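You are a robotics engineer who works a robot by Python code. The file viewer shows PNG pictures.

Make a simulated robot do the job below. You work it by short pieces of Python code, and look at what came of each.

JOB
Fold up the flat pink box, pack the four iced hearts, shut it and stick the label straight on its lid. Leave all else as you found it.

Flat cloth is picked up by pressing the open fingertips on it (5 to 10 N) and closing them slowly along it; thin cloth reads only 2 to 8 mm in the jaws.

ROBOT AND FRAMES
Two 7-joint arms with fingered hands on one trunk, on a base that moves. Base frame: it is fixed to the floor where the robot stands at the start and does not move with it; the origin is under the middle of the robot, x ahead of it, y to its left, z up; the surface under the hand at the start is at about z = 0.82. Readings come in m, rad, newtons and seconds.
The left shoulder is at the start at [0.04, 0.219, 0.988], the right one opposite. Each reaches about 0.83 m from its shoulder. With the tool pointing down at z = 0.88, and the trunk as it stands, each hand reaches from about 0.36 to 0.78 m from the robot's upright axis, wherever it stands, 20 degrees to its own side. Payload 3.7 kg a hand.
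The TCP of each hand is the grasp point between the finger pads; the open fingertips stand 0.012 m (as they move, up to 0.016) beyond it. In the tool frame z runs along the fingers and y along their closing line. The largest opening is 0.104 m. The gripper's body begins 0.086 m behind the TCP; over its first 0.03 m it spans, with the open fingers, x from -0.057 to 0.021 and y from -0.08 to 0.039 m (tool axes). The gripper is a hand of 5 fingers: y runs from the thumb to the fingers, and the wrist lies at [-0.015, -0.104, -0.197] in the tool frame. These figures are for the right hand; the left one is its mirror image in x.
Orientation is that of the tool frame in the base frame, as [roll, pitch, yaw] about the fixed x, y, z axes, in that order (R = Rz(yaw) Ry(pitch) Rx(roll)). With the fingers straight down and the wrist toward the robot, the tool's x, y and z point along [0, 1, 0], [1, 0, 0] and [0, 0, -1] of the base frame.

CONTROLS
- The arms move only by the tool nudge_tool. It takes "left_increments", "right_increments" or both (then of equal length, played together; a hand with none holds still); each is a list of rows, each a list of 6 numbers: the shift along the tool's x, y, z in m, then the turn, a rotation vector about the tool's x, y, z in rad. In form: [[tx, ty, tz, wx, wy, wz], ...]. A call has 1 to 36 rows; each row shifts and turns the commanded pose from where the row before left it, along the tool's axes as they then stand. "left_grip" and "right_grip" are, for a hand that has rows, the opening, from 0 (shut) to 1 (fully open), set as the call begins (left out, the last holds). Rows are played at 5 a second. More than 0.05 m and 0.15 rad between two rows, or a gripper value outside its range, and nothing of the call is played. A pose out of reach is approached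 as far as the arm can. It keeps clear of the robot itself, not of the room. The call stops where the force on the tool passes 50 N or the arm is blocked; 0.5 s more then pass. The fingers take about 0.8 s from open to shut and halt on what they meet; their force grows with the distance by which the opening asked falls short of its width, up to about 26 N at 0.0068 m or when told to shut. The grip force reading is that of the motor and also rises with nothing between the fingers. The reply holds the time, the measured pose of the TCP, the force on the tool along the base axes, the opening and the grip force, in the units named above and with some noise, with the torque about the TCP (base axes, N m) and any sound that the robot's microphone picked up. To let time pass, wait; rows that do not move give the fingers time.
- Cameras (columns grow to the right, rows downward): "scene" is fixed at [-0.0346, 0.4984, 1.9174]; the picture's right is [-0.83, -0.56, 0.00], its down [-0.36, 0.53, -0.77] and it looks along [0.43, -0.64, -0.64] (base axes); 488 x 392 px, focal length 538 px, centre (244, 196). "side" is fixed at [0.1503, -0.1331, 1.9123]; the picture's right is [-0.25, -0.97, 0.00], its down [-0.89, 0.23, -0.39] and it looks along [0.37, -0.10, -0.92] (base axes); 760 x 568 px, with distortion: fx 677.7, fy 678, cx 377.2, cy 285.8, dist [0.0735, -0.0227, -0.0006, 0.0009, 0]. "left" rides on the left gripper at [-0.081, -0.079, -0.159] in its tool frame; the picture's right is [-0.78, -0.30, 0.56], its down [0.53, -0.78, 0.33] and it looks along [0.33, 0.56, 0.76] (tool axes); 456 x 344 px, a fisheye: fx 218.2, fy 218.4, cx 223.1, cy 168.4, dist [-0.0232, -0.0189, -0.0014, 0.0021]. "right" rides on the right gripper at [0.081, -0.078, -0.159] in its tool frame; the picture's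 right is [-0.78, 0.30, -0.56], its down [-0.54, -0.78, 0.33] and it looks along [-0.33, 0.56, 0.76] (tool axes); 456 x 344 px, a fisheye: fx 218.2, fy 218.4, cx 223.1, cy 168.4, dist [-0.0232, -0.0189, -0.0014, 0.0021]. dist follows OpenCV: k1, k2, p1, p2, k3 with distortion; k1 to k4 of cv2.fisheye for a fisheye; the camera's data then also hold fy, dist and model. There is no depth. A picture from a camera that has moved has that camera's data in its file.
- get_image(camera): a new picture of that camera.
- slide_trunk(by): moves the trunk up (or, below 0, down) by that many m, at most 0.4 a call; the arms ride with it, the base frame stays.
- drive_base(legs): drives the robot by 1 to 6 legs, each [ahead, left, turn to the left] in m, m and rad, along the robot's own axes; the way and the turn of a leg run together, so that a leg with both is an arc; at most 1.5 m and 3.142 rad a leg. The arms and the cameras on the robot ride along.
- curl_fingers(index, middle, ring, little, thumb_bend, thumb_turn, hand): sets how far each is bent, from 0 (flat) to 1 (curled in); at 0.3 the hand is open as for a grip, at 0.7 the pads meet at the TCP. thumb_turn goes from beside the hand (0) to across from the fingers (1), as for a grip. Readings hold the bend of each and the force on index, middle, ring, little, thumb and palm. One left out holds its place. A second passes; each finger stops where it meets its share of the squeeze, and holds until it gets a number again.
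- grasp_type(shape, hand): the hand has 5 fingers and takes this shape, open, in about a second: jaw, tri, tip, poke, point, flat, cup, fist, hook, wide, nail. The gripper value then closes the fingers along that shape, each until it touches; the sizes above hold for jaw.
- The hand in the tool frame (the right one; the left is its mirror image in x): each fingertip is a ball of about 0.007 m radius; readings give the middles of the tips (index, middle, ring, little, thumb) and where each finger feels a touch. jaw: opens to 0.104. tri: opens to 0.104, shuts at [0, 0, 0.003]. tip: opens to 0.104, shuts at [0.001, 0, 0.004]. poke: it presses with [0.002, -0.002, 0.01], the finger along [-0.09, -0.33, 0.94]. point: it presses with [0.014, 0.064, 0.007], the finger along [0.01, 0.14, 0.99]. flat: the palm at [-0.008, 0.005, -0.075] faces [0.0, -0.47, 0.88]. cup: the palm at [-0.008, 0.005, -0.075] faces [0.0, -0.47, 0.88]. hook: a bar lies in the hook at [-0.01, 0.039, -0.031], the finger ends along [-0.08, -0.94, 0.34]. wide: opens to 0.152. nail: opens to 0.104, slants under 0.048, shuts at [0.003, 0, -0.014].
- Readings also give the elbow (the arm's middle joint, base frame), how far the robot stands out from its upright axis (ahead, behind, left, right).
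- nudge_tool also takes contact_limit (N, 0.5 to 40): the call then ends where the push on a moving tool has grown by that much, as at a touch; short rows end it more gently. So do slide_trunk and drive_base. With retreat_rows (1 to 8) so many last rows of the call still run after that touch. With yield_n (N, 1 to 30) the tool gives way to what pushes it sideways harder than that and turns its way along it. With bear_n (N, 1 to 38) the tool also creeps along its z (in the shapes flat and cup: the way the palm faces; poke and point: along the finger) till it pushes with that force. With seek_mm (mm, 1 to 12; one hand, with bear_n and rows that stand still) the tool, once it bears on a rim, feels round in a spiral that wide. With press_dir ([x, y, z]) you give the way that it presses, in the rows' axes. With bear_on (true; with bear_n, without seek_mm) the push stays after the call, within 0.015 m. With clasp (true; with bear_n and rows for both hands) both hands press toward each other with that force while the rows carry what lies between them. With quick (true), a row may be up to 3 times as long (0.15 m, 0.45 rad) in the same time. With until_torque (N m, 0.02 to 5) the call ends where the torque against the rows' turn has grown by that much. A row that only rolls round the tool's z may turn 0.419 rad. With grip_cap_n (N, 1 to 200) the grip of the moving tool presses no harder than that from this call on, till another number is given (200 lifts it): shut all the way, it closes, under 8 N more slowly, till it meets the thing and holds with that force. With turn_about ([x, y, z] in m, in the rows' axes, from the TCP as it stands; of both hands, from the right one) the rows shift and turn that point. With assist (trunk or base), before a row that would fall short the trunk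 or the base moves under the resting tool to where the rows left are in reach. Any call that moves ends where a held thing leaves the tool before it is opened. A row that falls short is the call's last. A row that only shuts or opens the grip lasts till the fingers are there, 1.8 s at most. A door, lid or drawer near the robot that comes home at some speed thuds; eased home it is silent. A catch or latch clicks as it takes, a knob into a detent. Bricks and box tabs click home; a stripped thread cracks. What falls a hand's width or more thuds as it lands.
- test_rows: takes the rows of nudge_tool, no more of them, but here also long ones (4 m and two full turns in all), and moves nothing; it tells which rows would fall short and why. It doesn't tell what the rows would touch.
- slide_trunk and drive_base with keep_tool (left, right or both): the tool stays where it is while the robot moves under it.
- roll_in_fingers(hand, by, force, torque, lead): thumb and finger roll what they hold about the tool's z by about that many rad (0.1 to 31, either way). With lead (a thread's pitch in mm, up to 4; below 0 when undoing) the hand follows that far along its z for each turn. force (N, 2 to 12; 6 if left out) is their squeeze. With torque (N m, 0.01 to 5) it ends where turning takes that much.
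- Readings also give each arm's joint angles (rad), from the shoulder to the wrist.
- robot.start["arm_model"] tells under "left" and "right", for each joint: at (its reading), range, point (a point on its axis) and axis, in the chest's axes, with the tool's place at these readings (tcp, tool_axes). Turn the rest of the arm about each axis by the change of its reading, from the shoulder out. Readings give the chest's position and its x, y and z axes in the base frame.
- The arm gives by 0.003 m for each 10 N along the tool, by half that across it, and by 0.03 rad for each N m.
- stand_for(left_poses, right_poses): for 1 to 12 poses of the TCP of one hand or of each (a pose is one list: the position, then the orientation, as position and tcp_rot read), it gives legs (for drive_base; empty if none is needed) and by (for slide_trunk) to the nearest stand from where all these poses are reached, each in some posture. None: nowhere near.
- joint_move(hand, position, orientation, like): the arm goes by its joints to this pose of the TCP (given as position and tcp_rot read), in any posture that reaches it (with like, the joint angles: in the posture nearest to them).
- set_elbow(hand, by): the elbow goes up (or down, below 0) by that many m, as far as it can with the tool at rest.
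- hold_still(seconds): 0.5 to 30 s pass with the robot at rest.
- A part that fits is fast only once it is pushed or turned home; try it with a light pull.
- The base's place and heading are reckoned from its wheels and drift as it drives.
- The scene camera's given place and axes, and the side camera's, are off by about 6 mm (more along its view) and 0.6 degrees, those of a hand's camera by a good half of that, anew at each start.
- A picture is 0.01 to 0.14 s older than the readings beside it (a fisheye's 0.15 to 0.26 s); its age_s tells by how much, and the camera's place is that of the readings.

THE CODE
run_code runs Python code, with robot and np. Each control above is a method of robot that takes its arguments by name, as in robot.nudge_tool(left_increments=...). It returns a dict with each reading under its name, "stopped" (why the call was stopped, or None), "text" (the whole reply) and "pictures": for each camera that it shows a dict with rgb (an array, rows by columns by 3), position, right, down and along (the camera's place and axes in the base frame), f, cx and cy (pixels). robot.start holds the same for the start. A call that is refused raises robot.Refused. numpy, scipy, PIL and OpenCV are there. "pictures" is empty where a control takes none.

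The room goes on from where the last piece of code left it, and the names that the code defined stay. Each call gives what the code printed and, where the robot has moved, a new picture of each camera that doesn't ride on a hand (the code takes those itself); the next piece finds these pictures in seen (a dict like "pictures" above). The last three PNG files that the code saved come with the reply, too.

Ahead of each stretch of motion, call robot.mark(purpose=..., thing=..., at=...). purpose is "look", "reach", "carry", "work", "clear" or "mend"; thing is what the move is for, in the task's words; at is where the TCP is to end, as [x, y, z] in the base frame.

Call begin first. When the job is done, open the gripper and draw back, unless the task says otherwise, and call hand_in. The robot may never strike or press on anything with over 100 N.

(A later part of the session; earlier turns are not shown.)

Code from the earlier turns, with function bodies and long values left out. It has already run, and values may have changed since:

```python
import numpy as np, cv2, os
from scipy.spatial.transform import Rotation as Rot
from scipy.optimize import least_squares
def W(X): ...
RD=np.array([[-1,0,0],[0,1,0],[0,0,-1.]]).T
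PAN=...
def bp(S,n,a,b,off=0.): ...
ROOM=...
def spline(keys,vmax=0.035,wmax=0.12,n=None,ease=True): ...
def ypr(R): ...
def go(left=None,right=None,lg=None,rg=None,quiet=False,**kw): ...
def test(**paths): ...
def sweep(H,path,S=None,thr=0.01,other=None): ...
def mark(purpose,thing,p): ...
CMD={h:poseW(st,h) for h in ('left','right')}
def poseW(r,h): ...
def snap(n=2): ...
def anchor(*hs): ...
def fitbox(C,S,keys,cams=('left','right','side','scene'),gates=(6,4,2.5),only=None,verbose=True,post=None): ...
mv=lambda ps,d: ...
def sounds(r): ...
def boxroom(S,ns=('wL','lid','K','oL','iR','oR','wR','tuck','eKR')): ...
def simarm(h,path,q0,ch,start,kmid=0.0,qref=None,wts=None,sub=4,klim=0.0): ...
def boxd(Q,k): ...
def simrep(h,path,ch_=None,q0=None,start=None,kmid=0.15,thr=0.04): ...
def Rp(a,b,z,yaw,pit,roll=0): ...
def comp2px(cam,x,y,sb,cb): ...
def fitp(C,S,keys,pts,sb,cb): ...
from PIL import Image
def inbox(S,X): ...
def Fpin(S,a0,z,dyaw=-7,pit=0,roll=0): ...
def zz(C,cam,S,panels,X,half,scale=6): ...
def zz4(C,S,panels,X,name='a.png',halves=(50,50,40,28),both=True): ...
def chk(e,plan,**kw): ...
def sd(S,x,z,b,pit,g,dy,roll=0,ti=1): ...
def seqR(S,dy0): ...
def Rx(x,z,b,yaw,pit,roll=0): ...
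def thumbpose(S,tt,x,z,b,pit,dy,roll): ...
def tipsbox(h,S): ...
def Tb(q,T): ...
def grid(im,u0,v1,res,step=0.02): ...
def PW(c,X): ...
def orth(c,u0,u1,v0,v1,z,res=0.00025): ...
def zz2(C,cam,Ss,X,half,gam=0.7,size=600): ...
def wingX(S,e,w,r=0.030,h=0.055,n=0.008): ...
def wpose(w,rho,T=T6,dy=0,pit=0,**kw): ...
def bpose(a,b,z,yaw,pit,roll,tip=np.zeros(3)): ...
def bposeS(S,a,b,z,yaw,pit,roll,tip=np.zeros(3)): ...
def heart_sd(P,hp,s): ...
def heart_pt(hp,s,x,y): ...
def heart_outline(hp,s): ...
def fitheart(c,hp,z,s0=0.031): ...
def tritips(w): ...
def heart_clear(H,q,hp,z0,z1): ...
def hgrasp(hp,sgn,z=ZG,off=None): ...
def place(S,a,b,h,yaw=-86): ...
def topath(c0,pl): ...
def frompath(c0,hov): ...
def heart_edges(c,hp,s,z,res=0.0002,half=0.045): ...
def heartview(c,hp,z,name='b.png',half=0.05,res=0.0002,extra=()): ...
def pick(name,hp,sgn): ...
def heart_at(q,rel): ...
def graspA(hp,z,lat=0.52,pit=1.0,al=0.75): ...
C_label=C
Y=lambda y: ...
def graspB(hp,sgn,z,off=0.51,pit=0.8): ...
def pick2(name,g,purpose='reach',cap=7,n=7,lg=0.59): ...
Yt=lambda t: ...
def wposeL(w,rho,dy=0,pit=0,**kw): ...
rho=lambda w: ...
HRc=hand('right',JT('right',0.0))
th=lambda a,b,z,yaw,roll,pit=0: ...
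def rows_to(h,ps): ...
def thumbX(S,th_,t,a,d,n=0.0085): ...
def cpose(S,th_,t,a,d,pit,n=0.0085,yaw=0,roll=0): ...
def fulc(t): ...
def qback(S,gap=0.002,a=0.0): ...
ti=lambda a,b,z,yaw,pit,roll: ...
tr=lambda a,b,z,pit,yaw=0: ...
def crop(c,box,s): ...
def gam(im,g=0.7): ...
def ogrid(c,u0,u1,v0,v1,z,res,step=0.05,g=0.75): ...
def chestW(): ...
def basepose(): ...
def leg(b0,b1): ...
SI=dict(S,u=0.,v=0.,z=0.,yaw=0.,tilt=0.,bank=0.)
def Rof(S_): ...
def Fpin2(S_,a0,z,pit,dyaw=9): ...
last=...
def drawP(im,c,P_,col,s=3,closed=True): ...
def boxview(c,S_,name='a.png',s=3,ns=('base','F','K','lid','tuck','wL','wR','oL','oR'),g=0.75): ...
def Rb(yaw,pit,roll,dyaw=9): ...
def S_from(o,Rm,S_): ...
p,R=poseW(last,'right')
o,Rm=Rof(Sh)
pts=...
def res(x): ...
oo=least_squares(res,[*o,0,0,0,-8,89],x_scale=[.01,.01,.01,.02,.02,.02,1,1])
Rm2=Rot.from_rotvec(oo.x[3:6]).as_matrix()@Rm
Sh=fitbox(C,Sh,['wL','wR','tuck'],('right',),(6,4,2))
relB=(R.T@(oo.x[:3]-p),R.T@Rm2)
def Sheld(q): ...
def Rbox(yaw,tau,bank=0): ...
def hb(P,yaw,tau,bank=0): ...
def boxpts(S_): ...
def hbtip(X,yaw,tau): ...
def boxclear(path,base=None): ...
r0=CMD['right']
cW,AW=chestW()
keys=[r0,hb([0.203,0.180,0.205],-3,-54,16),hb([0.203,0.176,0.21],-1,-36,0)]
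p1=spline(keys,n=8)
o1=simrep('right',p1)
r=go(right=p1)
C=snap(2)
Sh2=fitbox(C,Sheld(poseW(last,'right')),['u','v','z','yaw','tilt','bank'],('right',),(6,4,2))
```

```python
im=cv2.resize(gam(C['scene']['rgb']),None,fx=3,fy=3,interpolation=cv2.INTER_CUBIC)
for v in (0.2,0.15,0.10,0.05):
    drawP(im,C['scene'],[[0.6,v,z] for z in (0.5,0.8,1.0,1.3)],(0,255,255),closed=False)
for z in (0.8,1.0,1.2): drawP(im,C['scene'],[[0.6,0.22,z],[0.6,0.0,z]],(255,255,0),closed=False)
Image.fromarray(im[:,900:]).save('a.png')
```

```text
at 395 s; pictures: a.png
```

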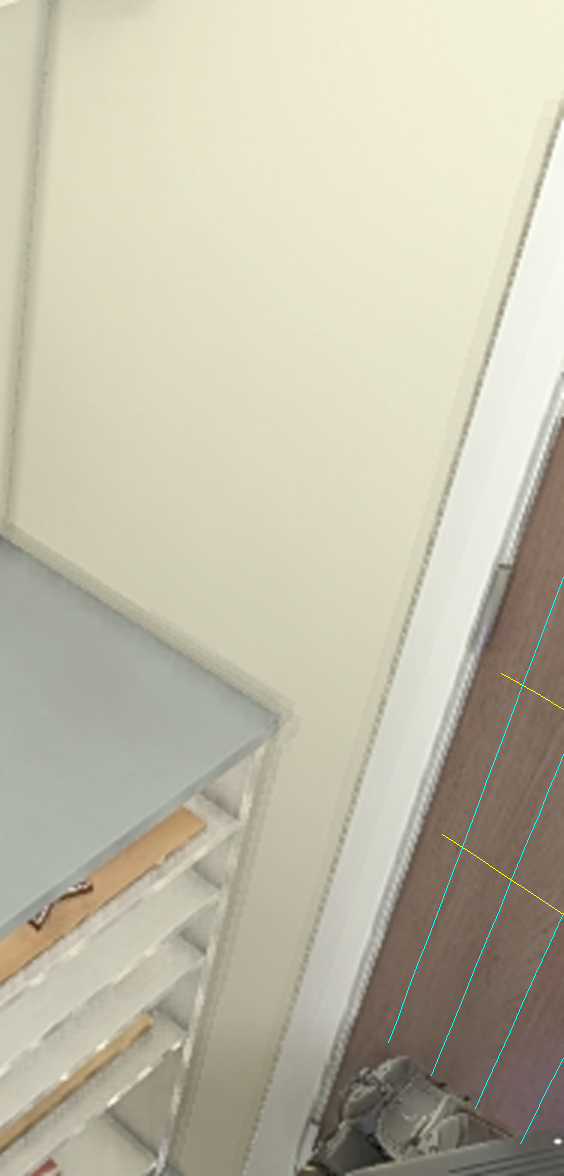

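```python
mark('mend','fallen pink box',[0.2,0.176,0.675])
r=robot.slide_trunk(by=0.4); last=r; print(r['stopped'],sounds(r),r['trunk travel left (down, up)'],r['right_finger forces'])
if r['stopped'] is None:
    r=robot.slide_trunk(by=min(0.062,r['trunk travel left (down, up)'][1])); last=r; print(r['stopped'],r['trunk travel left (down, up)'])
if r['stopped'] is None:
    r=robot.drive_base(legs=[leg(basepose(),[0.075,-0.27,15])]); last=r; print(r['stopped'],basepose(),sounds(r),r['stands out'],r['right_finger forces'])
anchor('left','right'); print(poseW(last,'left')[0],poseW(last,'right')[0],ypr(poseW(last,'right')[1]),W(np.array(last['right_elbow'])))
C=snap(2)
Image.fromarray(np.hstack([gam(C['left']['rgb']),gam(C['right']['rgb'])])).resize((1824,688),Image.BICUBIC).save('b.png')
```

```text
None [] [-0.402, 0.069] [14.6, 8.7, 1.6, 0.0, 24.5, 0.1]
None [-0.464, 0.007]
None [ 0.0729 -0.271  15.1535] [] [0.522, 0.295, 0.541, 0.502] [15.0, 6.6, 1.7, 0.0, 23.0, 0.0]
[-0.2063  0.1354  1.0612] [0.161  0.0117 0.6722] [  4.1579 -17.5665  -5.1566] [ 0.4676 -0.0617  1.    ]
at 404 s; pictures: scene, side, b.png
```

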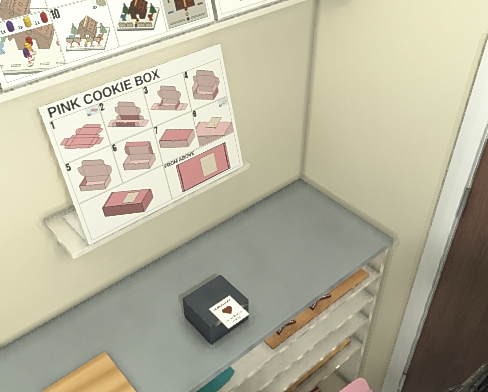

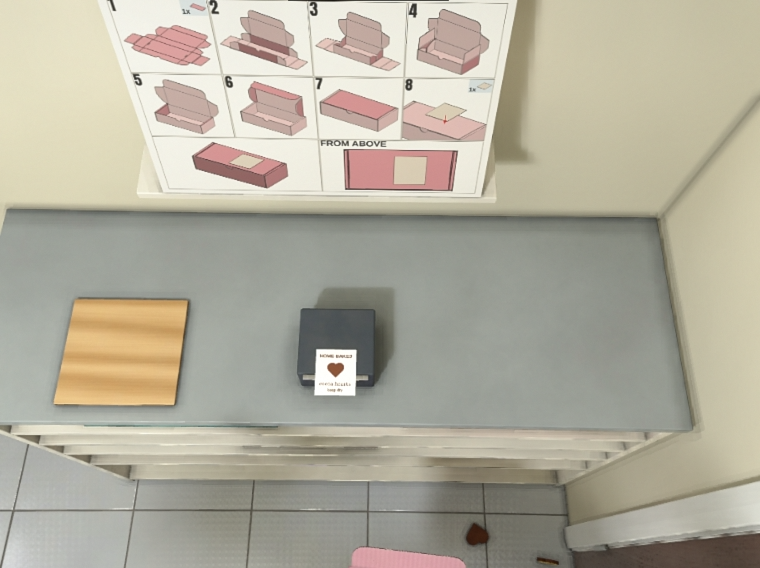

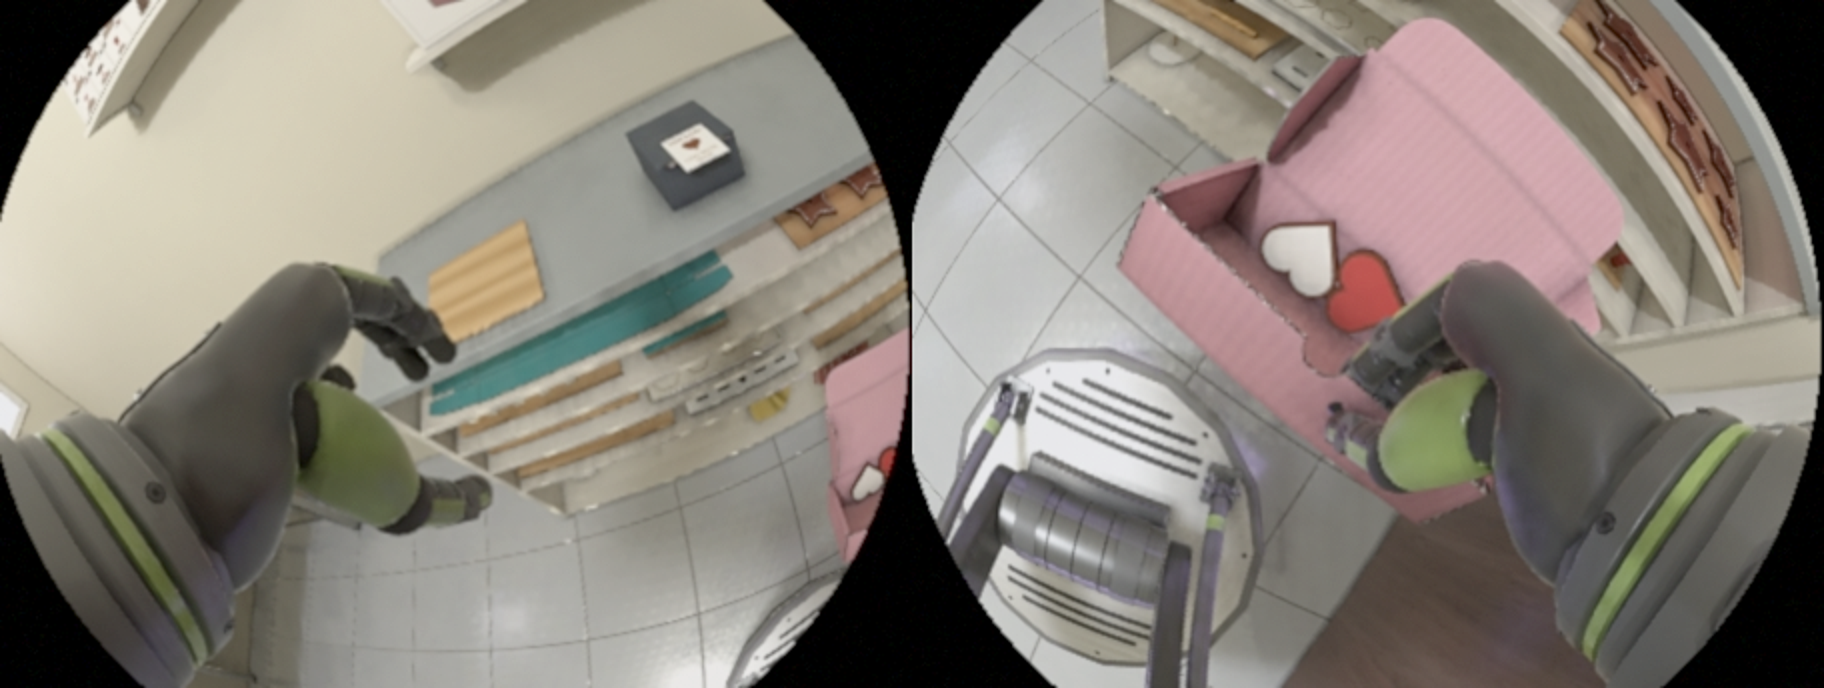

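```python
def refit_held(C,h='right',keys=('u','v','z','yaw','tilt','bank')):
    global relB,Sh
    p,R=poseW(last,h); S_=Sheld((p,R)); o0,R0=Rof(S_)
    return S_
Sh['tuck']=3.; Sh['lid']=-8.
p,R=poseW(last,'right')
Sh2=fitbox(C,Sheld((p,R)),['u','v','z','yaw','tilt','bank'],('right','left'),(6,4,2)); print(inbox(Sh2,p))
o_,Rm=Rof(Sh2); print(Rot.from_matrix(Rm.T@R@RD.T).as_euler('ZXY',degrees=True))
relB=(relB[0],relB[1])
# keep the pinch point, take the new attitude
pin=np.array([0.0268,-0.055,0.031]); relB=(R.T@(-Rm@pin),R.T@Rm)
r0=CMD['right']; print(Sheld(r0))
keys=[r0,hb([0.195,0.10,0.80],-10,-36),hb([0.245,0.165,0.965],-16,-32)]
p2=spline(keys,n=11); print(boxclear(p2)); o2=simrep('right',p2); test(right=p2)
cW,AW=chestW(); dv=np.array([0,0.22,0]); ch=(cW+dv,AW); s1=mv(p2[-1],dv); print(boxclear([mv(p2[-1],dv*t) for t in np.linspace(0,1,8)]))
for yw in (-105,-120):
    keys=[s1,hb([0.27,0.49,0.945],yw*0.45,-30),hb([0.26,0.545,0.945],yw*0.85,-42),hbtip([0.435,0.53,0.90],yw,-72),hbtip([0.41,0.53,0.838],yw,-95),hbtip([0.395,0.535,0.824],yw,-107),hbtip([0.385,0.54,0.822],yw,-120)]
    p3=spline(keys,n=24); o3=simrep('right',p3,ch_=ch,q0=o2[-1][0],start=s1,thr=0.08); print(yw,boxclear(p3[:15]),p3[-1][0].round(3),o3[-1][3].round(3), np.array([x[0][5] for x in o3]).round(2).tolist())
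```

```text
{'u': 0.136, 'v': 0.0389, 'yaw': -7.6, 'F': 86.8, 'K': 90.6, 'lid': -8.0, 'eKL': 90.0, 'eKR': 90.0, 'eFL': 90.0, 'oL': 90.0, 'sL': 90.0, 'iL': 90.0, 'eFR': 90.0, 'z': 0.6093, 'tilt': -38.3, 'bank': -2.0, 'wR': 63.7, 'oR': 90.0, 'wL': 90.7, 'sR': 90.0, 'iR': 90.0, 'tuck': 3.0} med 0.2 {'right': (449, 598), 'left': (103, 140)}
[ 0.0295 -0.0575  0.0337]
[12.8658 20.283  -1.2944]
{'u': np.float64(0.13859377701468809), 'v': np.float64(0.03829066013436234), 'yaw': np.float64(-7.599999999999998), 'F': 86.8, 'K': 90.6, 'lid': -8.0, 'eKL': 90.0, 'eKR': 90.0, 'eFL': 90.0, 'oL': 90.0, 'sL': 90.0, 'iL': 90.0, 'eFR': 90.0, 'z': np.float64(0.6130648993166015), 'tilt': np.float64(-38.300000000000004), 'bank': np.float64(-2.000000000000001), 'wR': 63.7, 'oR': 90.0, 'wL': 90.7, 'sR': 90.0, 'iR': 90.0, 'tuck': 3.0}
{}
right margin 0.20@10 links: wallR:30@10 | end elbow [ 0.507 -0.043  1.064] q [ 0.32  0.99 -0.29  2.32  0.81 -1.71  1.09]
test: every row is in reach
right fingertips at the last pose, as now bent (base frame): [[0.107, -0.275, 0.96], [0.099, -0.29, 0.962], [0.092, -0.305, 0.961], [0.09, -0.321, 0.973], [0.094, -0.276, 0.964]]
{'disp': (0.051, 7)}
right margin -0.18@22 links: wallR:30@0 frame:26@0 ledge:77@11 | end elbow [0.255 0.272 1.012] q [ 0.79  0.07  1.18  1.48  0.47 -2.19  1.35]
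-105 {'counter': (0.029, 12), 'disp': (0.056, 1)} [0.302 0.535 1.009] [0.491 0.435 1.073] [-1.69, -1.72, -1.76, -1.82, -1.89, -1.96, -2.01, -2.04, -2.05, -2.04, -2.01, -1.99, -1.99, -1.99, -2.0, -2.01, -2.02, -2.05, -2.07, -2.1, -2.13, -2.16, -2.19, -2.19]
right margin -0.07@8 links: wallR:30@0 frame:25@0 ledge:55@14 | end elbow [0.228 0.25  0.994] q [ 0.72 -0.03  1.13  1.65  0.51 -1.97  1.53]
-120 {'disp': (0.056, 1), 'counter': (0.029, 14)} [0.303 0.556 1.009] [0.461 0.411 1.073] [-1.7, -1.73, -1.78, -1.84, -1.91, -1.98, -2.04, -2.08, -2.08, -2.06, -2.01, -1.98, -1.95, -1.93, -1.91, -1.89, -1.87, -1.86, -1.86, -1.87, -1.89, -1.91, -1.94, -1.96, -1.98, -1.97]
at 404 s; pictures: scene, side
```

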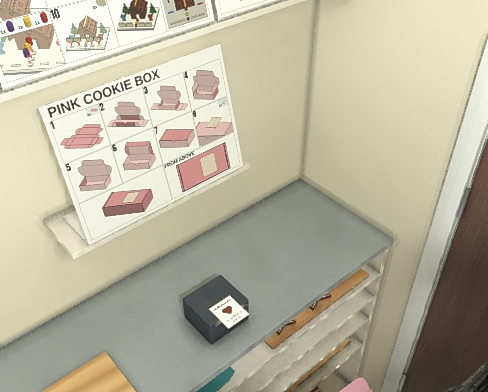

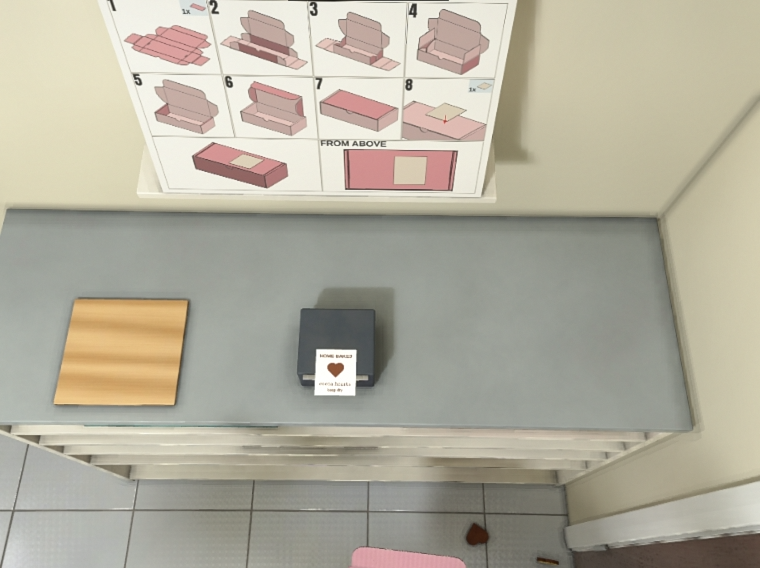

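```python
keys=[r0,hb([0.185,0.15,0.75],-8,-34),hb([0.205,0.225,0.875],-18,-27),hb([0.225,0.30,0.945],-45,-22)]
p2=spline(keys,n=14); print(boxclear(p2)); o2=simrep('right',p2,thr=0.1); test(right=p2); print(np.array([x[1][0] for x in o2]).round(2))
for dv in (np.array([0.02,0.21,0]),):
  ch=(cW+dv,AW); s1=mv(p2[-1],dv); print(boxclear([mv(p2[-1],dv*t) for t in np.linspace(0,1,8)]))
  for yw in (-125,-140):
    keys=[s1,hb([0.26,0.55,0.935],-45+(yw+45)*0.5,-22),hb([0.28,0.59,0.94],yw+8,-40),hbtip([0.435,0.52,0.90],yw,-72),hbtip([0.415,0.535,0.838],yw,-95),hbtip([0.405,0.545,0.824],yw,-107),hbtip([0.395,0.55,0.822],yw,-120)]
    p3=spline(keys,n=22); o3=simrep('right',p3,ch_=ch,q0=o2[-1][0],start=s1,thr=0.08); print(yw,boxclear(p3[:15]),p3[-1][0].round(3),o3[-1][3].round(3), np.array([x[0][5] for x in o3]).round(2).tolist())
```

```text
{'counter': (0.018, 10)}
right margin 0.13@13 links: wallR:78@0 | end elbow [ 0.315 -0.001  0.969] q [ 0.49  0.28 -0.18  1.85 -0.13 -1.88  0.89]
test: every row is in reach
right fingertips at the last pose, as now bent (base frame): [[0.244, -0.293, 0.941], [0.229, -0.303, 0.943], [0.216, -0.312, 0.943], [0.206, -0.324, 0.955], [0.232, -0.288, 0.943]]
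[0.46 0.45 0.43 0.43 0.42 0.42 0.42 0.42 0.42 0.41 0.39 0.37 0.34 0.31]
{'counter': (0.057, 7), 'disp': (0.05, 2), 'ledge': (0.058, 4)}
right margin 0.09@9 links: ledge:17@10 wallR:78@23 | end elbow [0.241 0.236 0.992] q [ 0.7  -0.05  1.07  1.63  0.5  -1.83  1.6 ]
-125 {'counter': (0.026, 11), 'wallB': (0.043, 14)} [0.315 0.573 1.009] [0.459 0.415 1.073] [-1.88, -1.88, -1.86, -1.85, -1.84, -1.85, -1.87, -1.89, -1.91, -1.91, -1.91, -1.89, -1.88, -1.86, -1.84, -1.82, -1.81, -1.79, -1.79, -1.79, -1.8, -1.82, -1.84, -1.83]
right margin 0.03@11 links: ledge:5@13 | end elbow [0.205 0.223 0.991] q [ 0.69 -0.17  1.05  1.74  0.38 -1.6   1.71]
-140 {'counter': (0.026, 14)} [0.324 0.593 1.009] [0.422 0.403 1.073] [-1.88, -1.88, -1.87, -1.85, -1.85, -1.85, -1.87, -1.9, -1.93, -1.95, -1.97, -1.98, -1.97, -1.95, -1.91, -1.86, -1.81, -1.76, -1.71, -1.68, -1.65, -1.63, -1.6, -1.59, -1.59, -1.6, -1.6, -1.6]
at 404 s; pictures: scene, side
```

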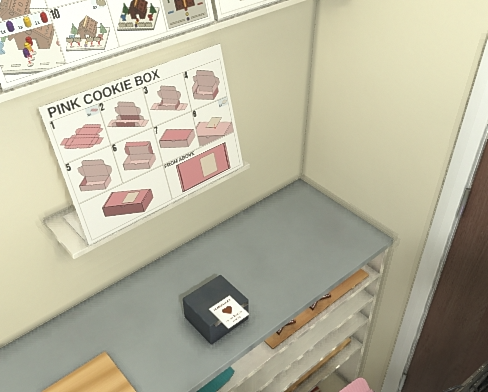

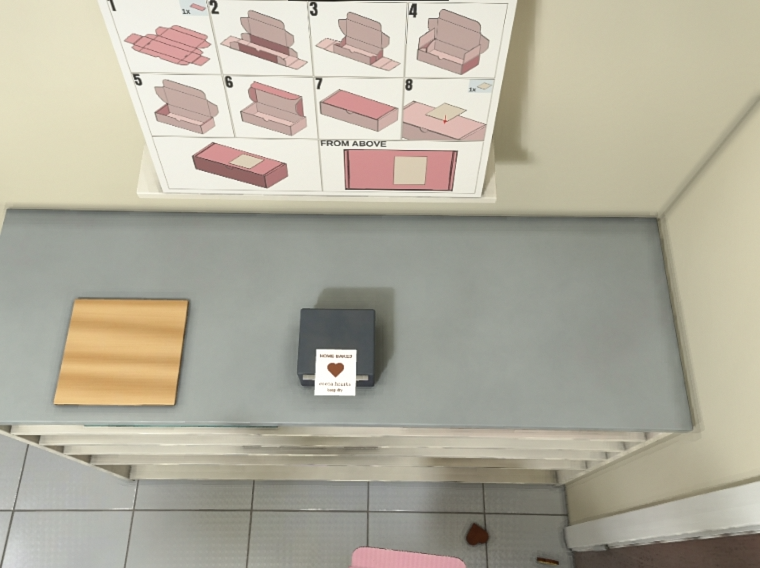

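```python
keys=[r0,hb([0.185,0.14,0.755],-8,-34),hb([0.207,0.208,0.885],-18,-28),hb([0.23,0.28,0.95],-45,-24)]
p2=spline(keys,n=14); bc=boxclear(p2); print(bc); test(right=p2)
if bc.get('counter',(1,))[0]>0.028:
    mark('mend','fallen pink box',p2[-1][0]+[0.02,0.21,0])
    r=go(right=p2); print(sounds(r))
    if r['stopped'] is None and W(np.array(last['right_elbow']))[0]<0.48:
        r=robot.drive_base(legs=[leg(basepose(),[0.10,-0.065,15])]); last=r; print(r['stopped'],basepose(),sounds(r),r['right_finger forces'])
        anchor('left','right'); print(poseW(last,'left')[0],poseW(last,'right')[0],ypr(poseW(last,'right')[1]),W(np.array(last['right_elbow'])))
C=snap(2)
Image.fromarray(np.hstack([gam(C['left']['rgb']),gam(C['right']['rgb'])])).resize((1824,688),Image.BICUBIC).save('b.png')
```

```text
{'counter': (0.037, 10)}
test: every row is in reach
right fingertips at the last pose, as now bent (base frame): [[0.223, -0.293, 0.946], [0.209, -0.302, 0.948], [0.196, -0.312, 0.948], [0.185, -0.324, 0.959], [0.212, -0.288, 0.948]]
t=408.0 stopped=None
  left p [-0.2064  0.136   1.0618] ypr [ 9.  15.  -0.1] dcmd [-0.1  0.6  0.6] F [0.1 0.5 0.5] w 0.0545 ff [0.1, 0.0, 0.0, 0.0, 0.1, 0.1] elb [-0.436 -0.179  1.16 ] m0.16 sw76
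  right p [0.2286 0.2794 0.9492] ypr [-32.9  -3.4  -3.7] dcmd [-1.4 -0.6 -0.8] F [-1.2  0.1 -0.4] w 0.0 ff [14.5, 6.7, 1.9, 0.0, 22.9, 0.0] elb [0.458 0.053 1.094] m0.23 sw67
  > right_touch: [[0.0069, 0.0021, 0.0035], [-0.0094, -0.0011, 0.0002], [-0.0257, -0.0042, -0.0018], -, [0.0005, -0.0019, 0.0025]] | right joints allow a turn about the tool's z of: [1.571, -4.189] | stops so far: 1
[]
None [ 0.108  -0.0594 14.6952] [] [14.6, 6.6, 2.1, 0.0, 23.0, 0.1]
[-0.1716  0.3476  1.0608] [0.2638 0.4891 0.9487] [-33.7719  -3.2998  -3.8388] [0.4857 0.2589 1.0954]
at 410 s; pictures: scene, side, b.png
```

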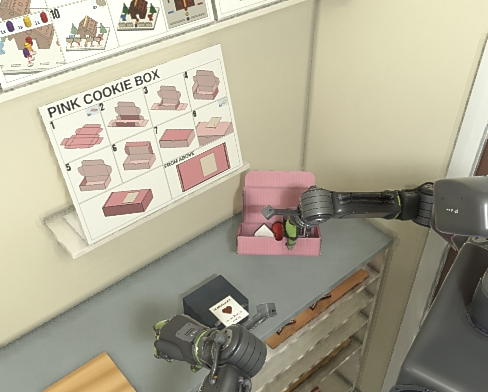

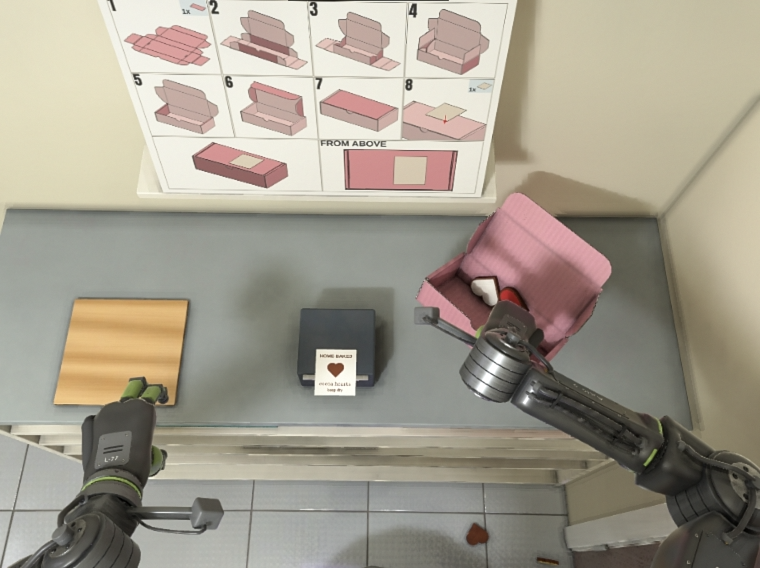

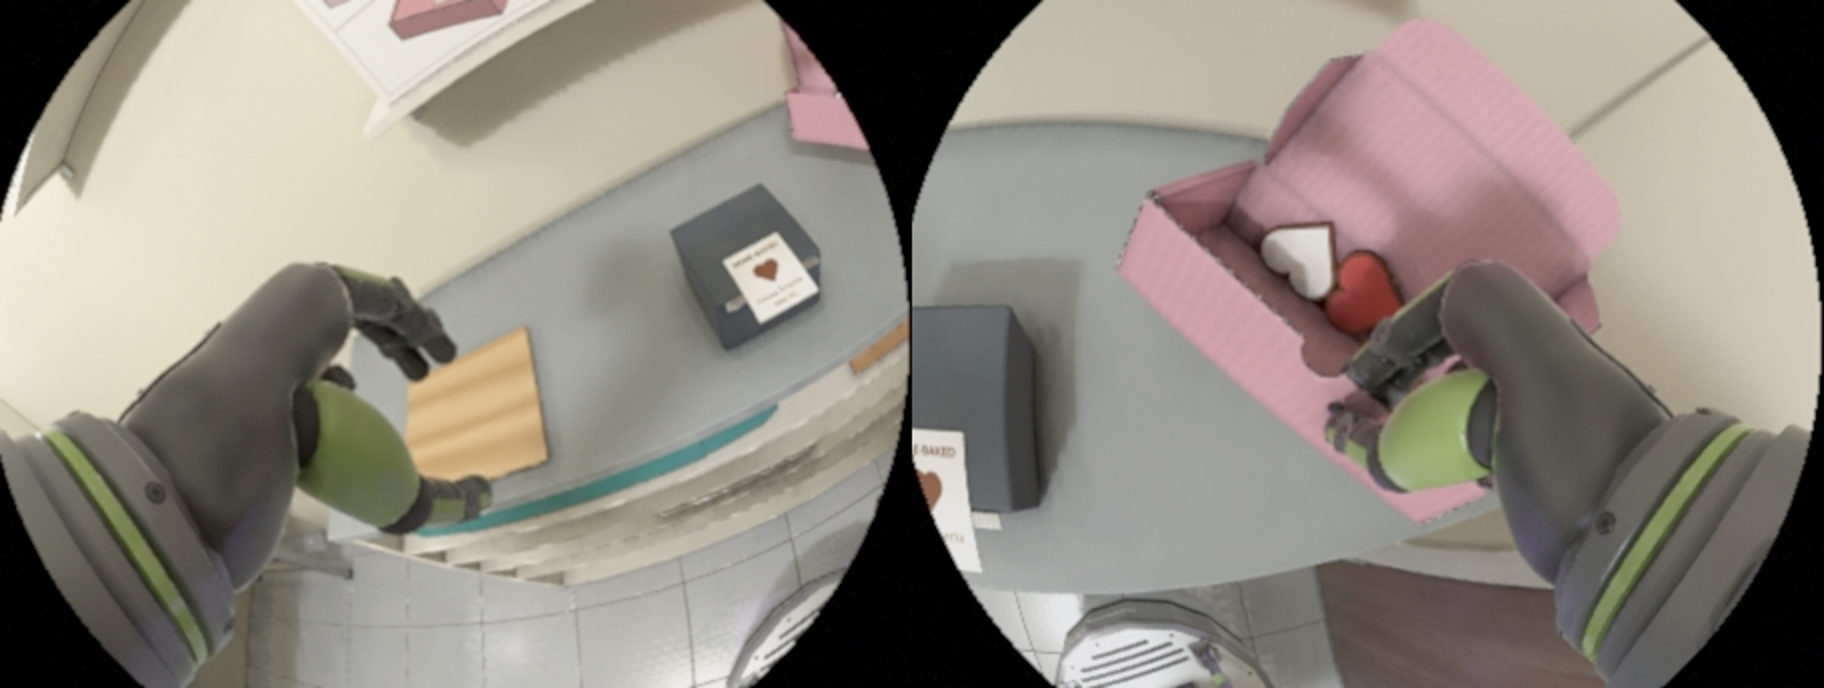

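```python
mark('mend','fallen pink box',[0.29,0.47,0.949])
r=robot.drive_base(legs=[leg(basepose(),[0.0,-0.02,0])]); last=r; print(r['stopped'],basepose(),sounds(r),r['right_finger forces'])
anchor('left','right'); print(poseW(last,'left')[0],poseW(last,'right')[0],ypr(poseW(last,'right')[1]),W(np.array(last['right_elbow'])))
C=snap(3)
ims=[ogrid(c,-0.06,0.12,0.38,0.58,0.896,0.0004,step=0.02,g=0.9) for c in (C['side'],C_label['left'],C['left'],C['right'])]
Image.fromarray(np.hstack(ims)).save('a.png')
r0=CMD['right']
for yw in (-125,-135):
    keys=[r0,hb([0.295,0.51,0.94],-62+(yw+62)*0.55,-26),hb([0.305,0.56,0.945],yw+6,-44),hbtip([0.435,0.525,0.90],yw,-74),hbtip([0.42,0.535,0.840],yw,-95),hbtip([0.41,0.545,0.825],yw,-106),hbtip([0.40,0.55,0.823],yw,-120)]
    p3=spline(keys,n=20); o3=simrep('right',p3,thr=0.08); print(yw,boxclear(p3[:12]),p3[-1][0].round(3),o3[-1][3].round(3)); sweep(HRc,p3,None,0.05); test(right=p3)
```

```text
None [-0.0014 -0.0209 -0.1444] [] [14.6, 6.5, 2.0, 0.1, 22.9, 0.0]
[-0.1666  0.4429  1.0616] [0.2912 0.4706 0.9507] [-48.4969  -3.1852  -3.6669] [0.4483 0.1926 1.0954]
right margin -0.05@2 links: ledge:54@9 wallR:73@20 | end elbow [0.248 0.231 0.996] q [ 0.7   0.06  0.83  1.39  0.67 -1.8   1.61]
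-125 {'counter': (0.028, 9), 'wallR': (0.058, 9), 'wallB': (0.052, 11)} [0.32  0.573 1.01 ] [0.464 0.415 1.074]
clear(21 rows): ledge/cam:3@7 ledge/wrist:48@9
test: every row is in reach
right fingertips at the last pose, as now bent (base frame): [[0.483, -0.455, 1.007], [0.472, -0.443, 1.005], [0.459, -0.43, 1.004], [0.442, -0.426, 0.997], [0.476, -0.451, 1.016]]
right margin -0.06@2 links: ledge:40@12 | end elbow [0.219 0.23  0.992] q [ 0.69 -0.04  0.86  1.5   0.56 -1.69  1.67]
-135 {'counter': (0.029, 11)} [0.325 0.587 1.01 ] [0.44  0.406 1.074]
clear(23 rows): ledge/cam:4@7 ledge/flange:43@13 ledge/wrist:35@12
test: every row is in reach
right fingertips at the last pose, as now bent (base frame): [[0.495, -0.464, 1.007], [0.486, -0.451, 1.005], [0.476, -0.436, 1.004], [0.459, -0.429, 0.997], [0.488, -0.46, 1.016]]
at 412 s; pictures: scene, side, a.png
```

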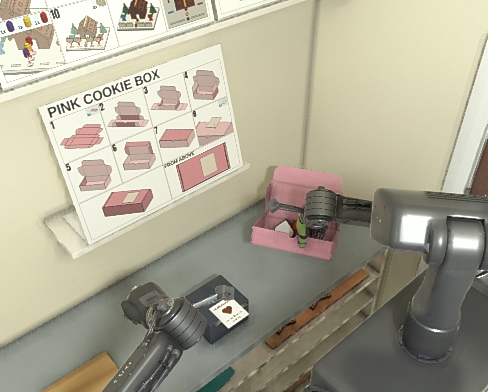

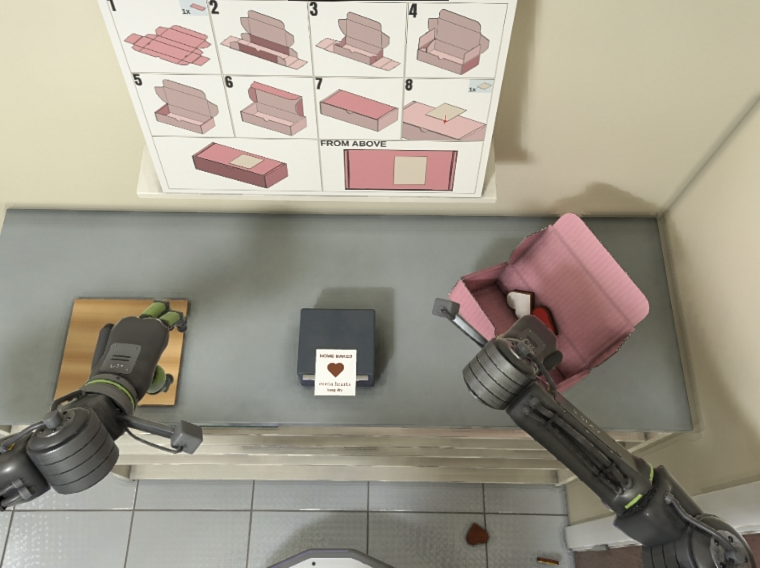

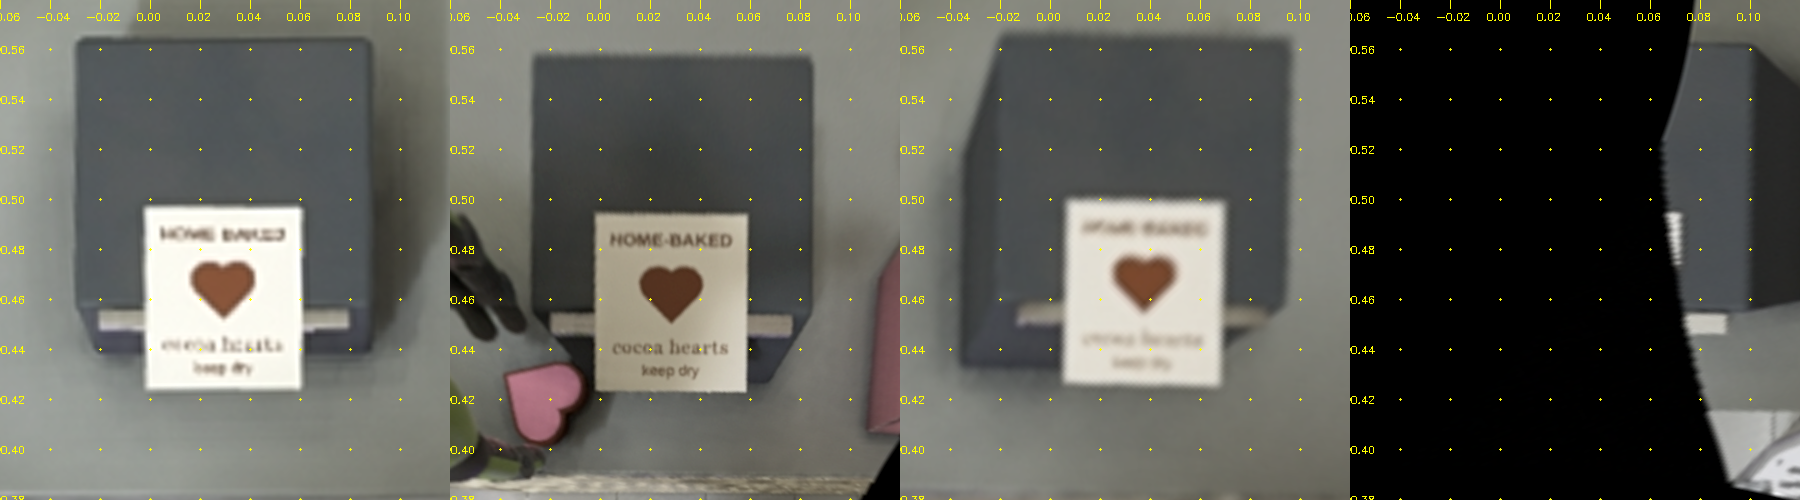

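```python
DR=np.array([0.009,0.0,0]); ROOM0={k:(np.array(v[0],float),np.array(v[1],float)) for k,v in ROOM.items()}
def setdrift(d):
    global DR
    DR=np.array([d[0],d[1],0.])
    for k,v in ROOM0.items(): ROOM[k]=(list(v[0]+DR),list(v[1]+DR))
setdrift([0.009,0])
yw=-125
keys=[r0,hb([0.315,0.475,0.93],-95,-27),hb([0.325,0.515,0.94],-118,-47),hbtip([0.45,0.50,0.90],yw,-74),hbtip([0.432,0.525,0.850],yw,-90),hbtip([0.422,0.538,0.832],yw,-98)]
p3=spline(keys,n=17); o3=simrep('right',p3,thr=0.08); bc=boxclear(p3); print(bc); sweep(HRc,p3,None,0.05); test(right=p3)
print([round(float(boxd(boxpts(Sheld(q)),'counter')),3) for q in p3])
```

```text
right margin -0.06@3 links:  | end elbow [0.202 0.264 1.028] q [ 0.84 -0.09  0.81  1.38  0.1  -1.81  1.51]
{'counter': (0.012, 16), 'wallR': (0.046, 8), 'wallB': (0.042, 16)}
clear(17 rows): 
test: every row is in reach
right fingertips at the last pose, as now bent (base frame): [[0.514, -0.432, 0.971], [0.503, -0.421, 0.97], [0.49, -0.408, 0.969], [0.471, -0.405, 0.967], [0.51, -0.426, 0.981]]
[0.055, 0.048, 0.042, 0.037, 0.035, 0.033, 0.028, 0.024, 0.022, 0.023, 0.03, 0.038, 0.042, 0.043, 0.038, 0.02, 0.012]
at 412 s; pictures: scene, side
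```

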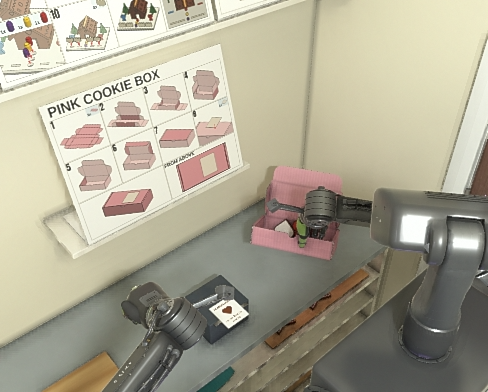

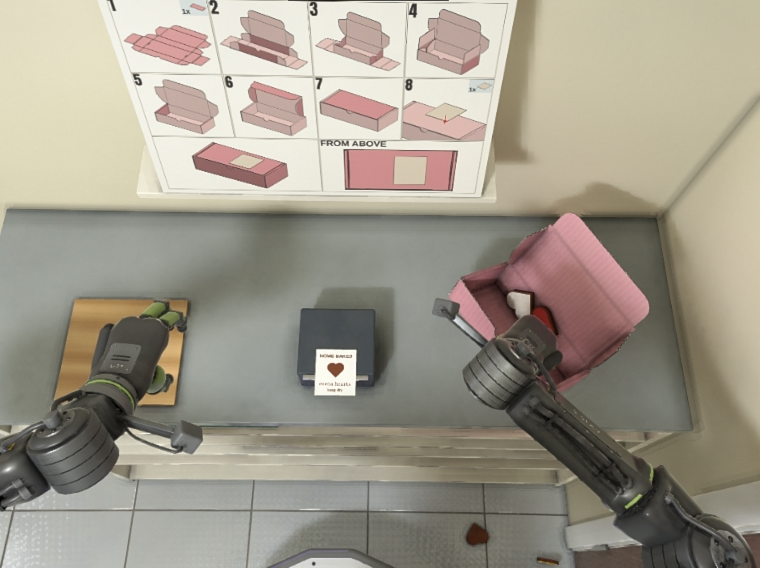

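```python
mark('mend','white and red iced hearts',p3[-1][0])
r=go(right=p3[:8],quiet=True); e=W(np.array(last['right_elbow'])); print(e)
if r['stopped'] is None and e[0]<0.495:
    r=go(right=p3[8:]); print(sounds(r))
C=snap(2); q=poseW(last,'right')
Sh2=fitbox(C,Sheld(q),['u','v','z','yaw','tilt','bank'],('right',),(8,4,2))
o_,Rm=Rof(Sh2); print(inbox(Sh2,q[0]),Rot.from_matrix(Rm.T@q[1]@RD.T).as_euler('ZXY',degrees=True), Rm.round(2))
boxview(C['right'],Sheld(q),s=2);
```

```text
t=414.9 stopped=None
  right p [0.3224 0.4978 0.9359] ypr [-102.9  -18.4   -7.2] dcmd [-1.3 -1.3  0.4] F [ 0.5  0.9 -0.3] w 0.0 ff [15.6, 6.6, 1.9, 0.0, 24.0, 0.0] elb [0.432 0.224 1.113] m0.12 sw69
  > right_touch: [[0.0069, 0.0019, 0.0033], [-0.0093, -0.0017, 0.0005], [-0.0258, -0.0041, -0.0008], -, [0.0003, -0.0017, 0.0034]] | right joints allow a turn about the tool's z of: [0.873, -1.92] | stops so far: 1
[0.432  0.2242 1.1134]
t=417.2 stopped=None
  left p [-0.1655  0.442   1.0612] ypr [-6.1 15.  -0.1] dcmd [ 1.  -0.9 -0.4] F [-0.7  0.4  0.7] w 0.0545 ff [0.1, 0.1, 0.1, 0.1, 0.0, 0.0] elb [-0.471  0.201  1.162] m0.16 sw76
  right p [0.2889 0.5968 0.976 ] ypr [-125.8  -77.8  -12.3] dcmd [-0.4 -1.4  0.4] F [-1.1  0.3 -1.3] w 0.0 ff [15.5, 6.3, 1.8, 0.0, 22.9, 0.0] elb [0.437 0.177 1.065] m0.74 sw55
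  > right_touch: [[0.0057, 0.0018, 0.0027], [-0.0088, -0.0015, 0.0014], [-0.026, -0.0046, -0.001], -, [-0.0008, -0.0017, 0.0021]] | right joints allow a turn about the tool's z of: [1.222, -2.793] | stops so far: 1
[]
{'u': 0.2756, 'v': 0.6364, 'yaw': 54.0, 'F': 86.8, 'K': 90.6, 'lid': -8.0, 'eKL': 90.0, 'eKR': 90.0, 'eFL': 90.0, 'oL': 90.0, 'sL': 90.0, 'iL': 90.0, 'eFR': 90.0, 'z': 0.9263, 'tilt': -85.9, 'bank': -181.4, 'wR': 63.7, 'oR': 90.0, 'wL': 90.7, 'sR': 90.0, 'iR': 90.0, 'tuck': 3.0} med 0.22 {'right': (389, 427)}
[ 0.025  -0.052   0.0298] [12.1864 16.4742  0.3006] [[-0.57 -0.06  0.82]
 [-0.82  0.04 -0.57]
 [-0.   -1.   -0.07]]
at 417 s; pictures: scene, side, a.png
```

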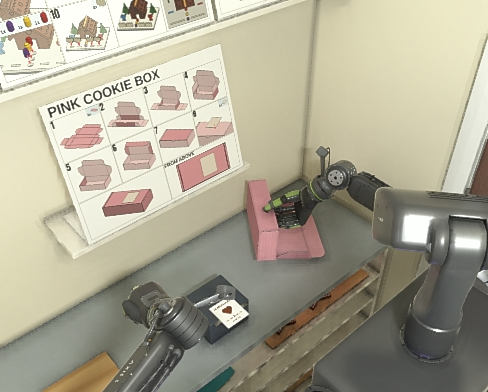

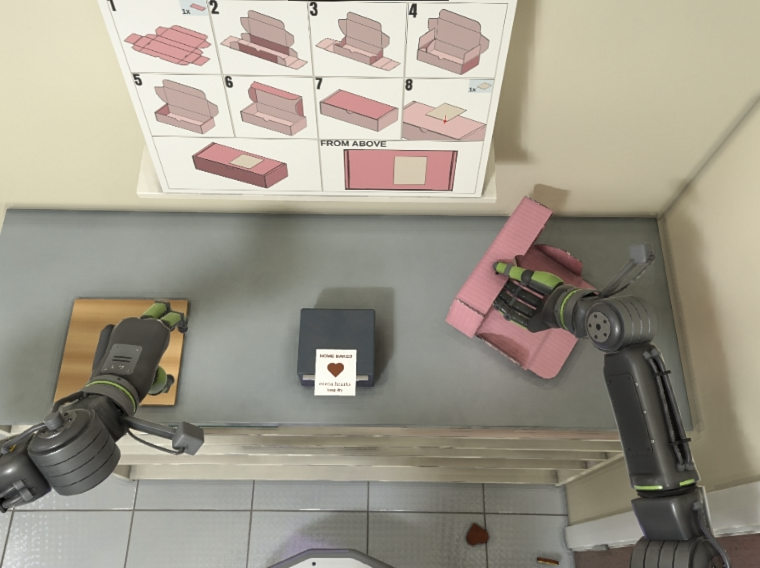

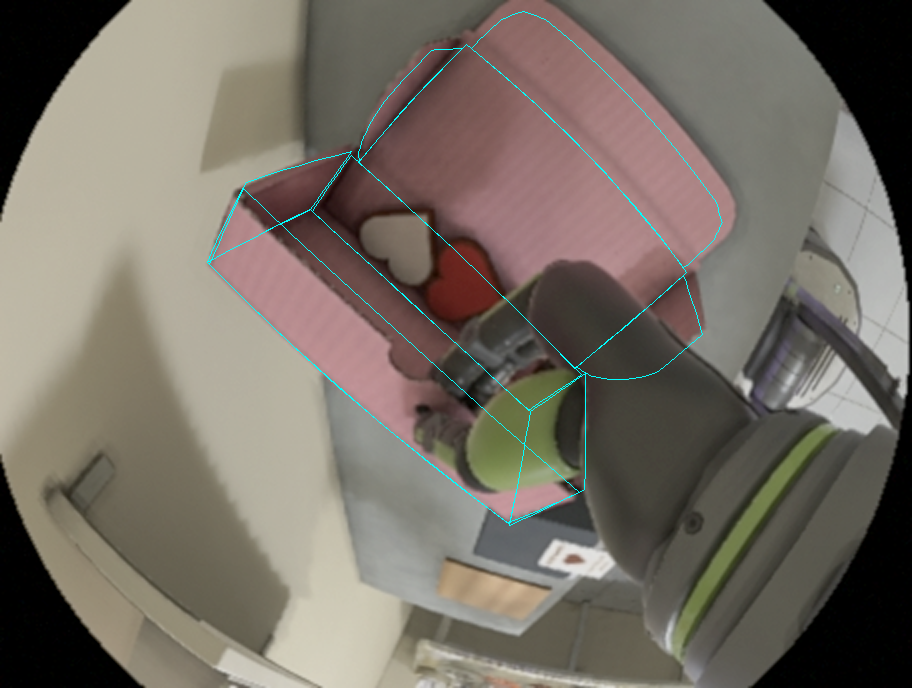

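```python
import warnings; warnings.filterwarnings('ignore')
relB=(q[1].T@(-Rm@np.array([0.026,-0.0535,0.030])),q[1].T@Rm)
print(bp(Sheld(q),'tuck',0,0.2452,0))
keys=[CMD['right'],hbtip([0.412,0.538,0.828],yw,-102),hbtip([0.403,0.536,0.824],yw,-109),hbtip([0.398,0.535,0.823],yw,-116)]
p4=spline(keys,n=10); test(right=p4); sweep(HRc,p4,None,0.05); print(boxclear(p4))
mark('mend','white and red iced hearts',p4[-1][0])
r=go(right=p4); print(sounds(r))
C=snap(2); q=poseW(last,'right')
boxview(C['right'],Sheld(q),s=2);
```

```text
[0.4303 0.5311 0.844 ]
test: every row is in reach
right fingertips at the last pose, as now bent (base frame): [[0.481, -0.44, 1.0], [0.469, -0.429, 0.998], [0.458, -0.416, 0.998], [0.44, -0.412, 0.991], [0.473, -0.436, 1.009]]
clear(10 rows): 
{'counter': (0.003, 8), 'wallB': (0.044, 2)}
t=419.6 stopped=None
  left p [-0.1653  0.442   1.0613] ypr [-6.1 15.  -0.1] dcmd [ 1.3 -0.9 -0.3] F [0.4 0.  0.5] w 0.0545 ff [0.1, 0.0, 0.1, 0.0, 0.0, 0.0] elb [-0.471  0.201  1.162] m0.16 sw76
  right p [0.3065 0.5669 1.0026] ypr [-130.9 -100.4  -10.8] dcmd [-0.2 -0.4 -0.3] F [-0.4  0.4 -0.1] w 0.0 ff [14.9, 4.6, 1.9, 0.0, 20.8, 0.1] elb [0.446 0.117 1.036] m1.01 sw52
  > right_touch: [[0.0063, 0.0012, 0.0029], [-0.0111, -0.002, 0.0016], [-0.0253, -0.0049, -0.0004], -, [0.0, -0.0018, 0.0019]] | right joints allow a turn about the tool's z of: [1.222, -0.873] | stops so far: 1
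[]
at 420 s; pictures: scene, side, a.png
```

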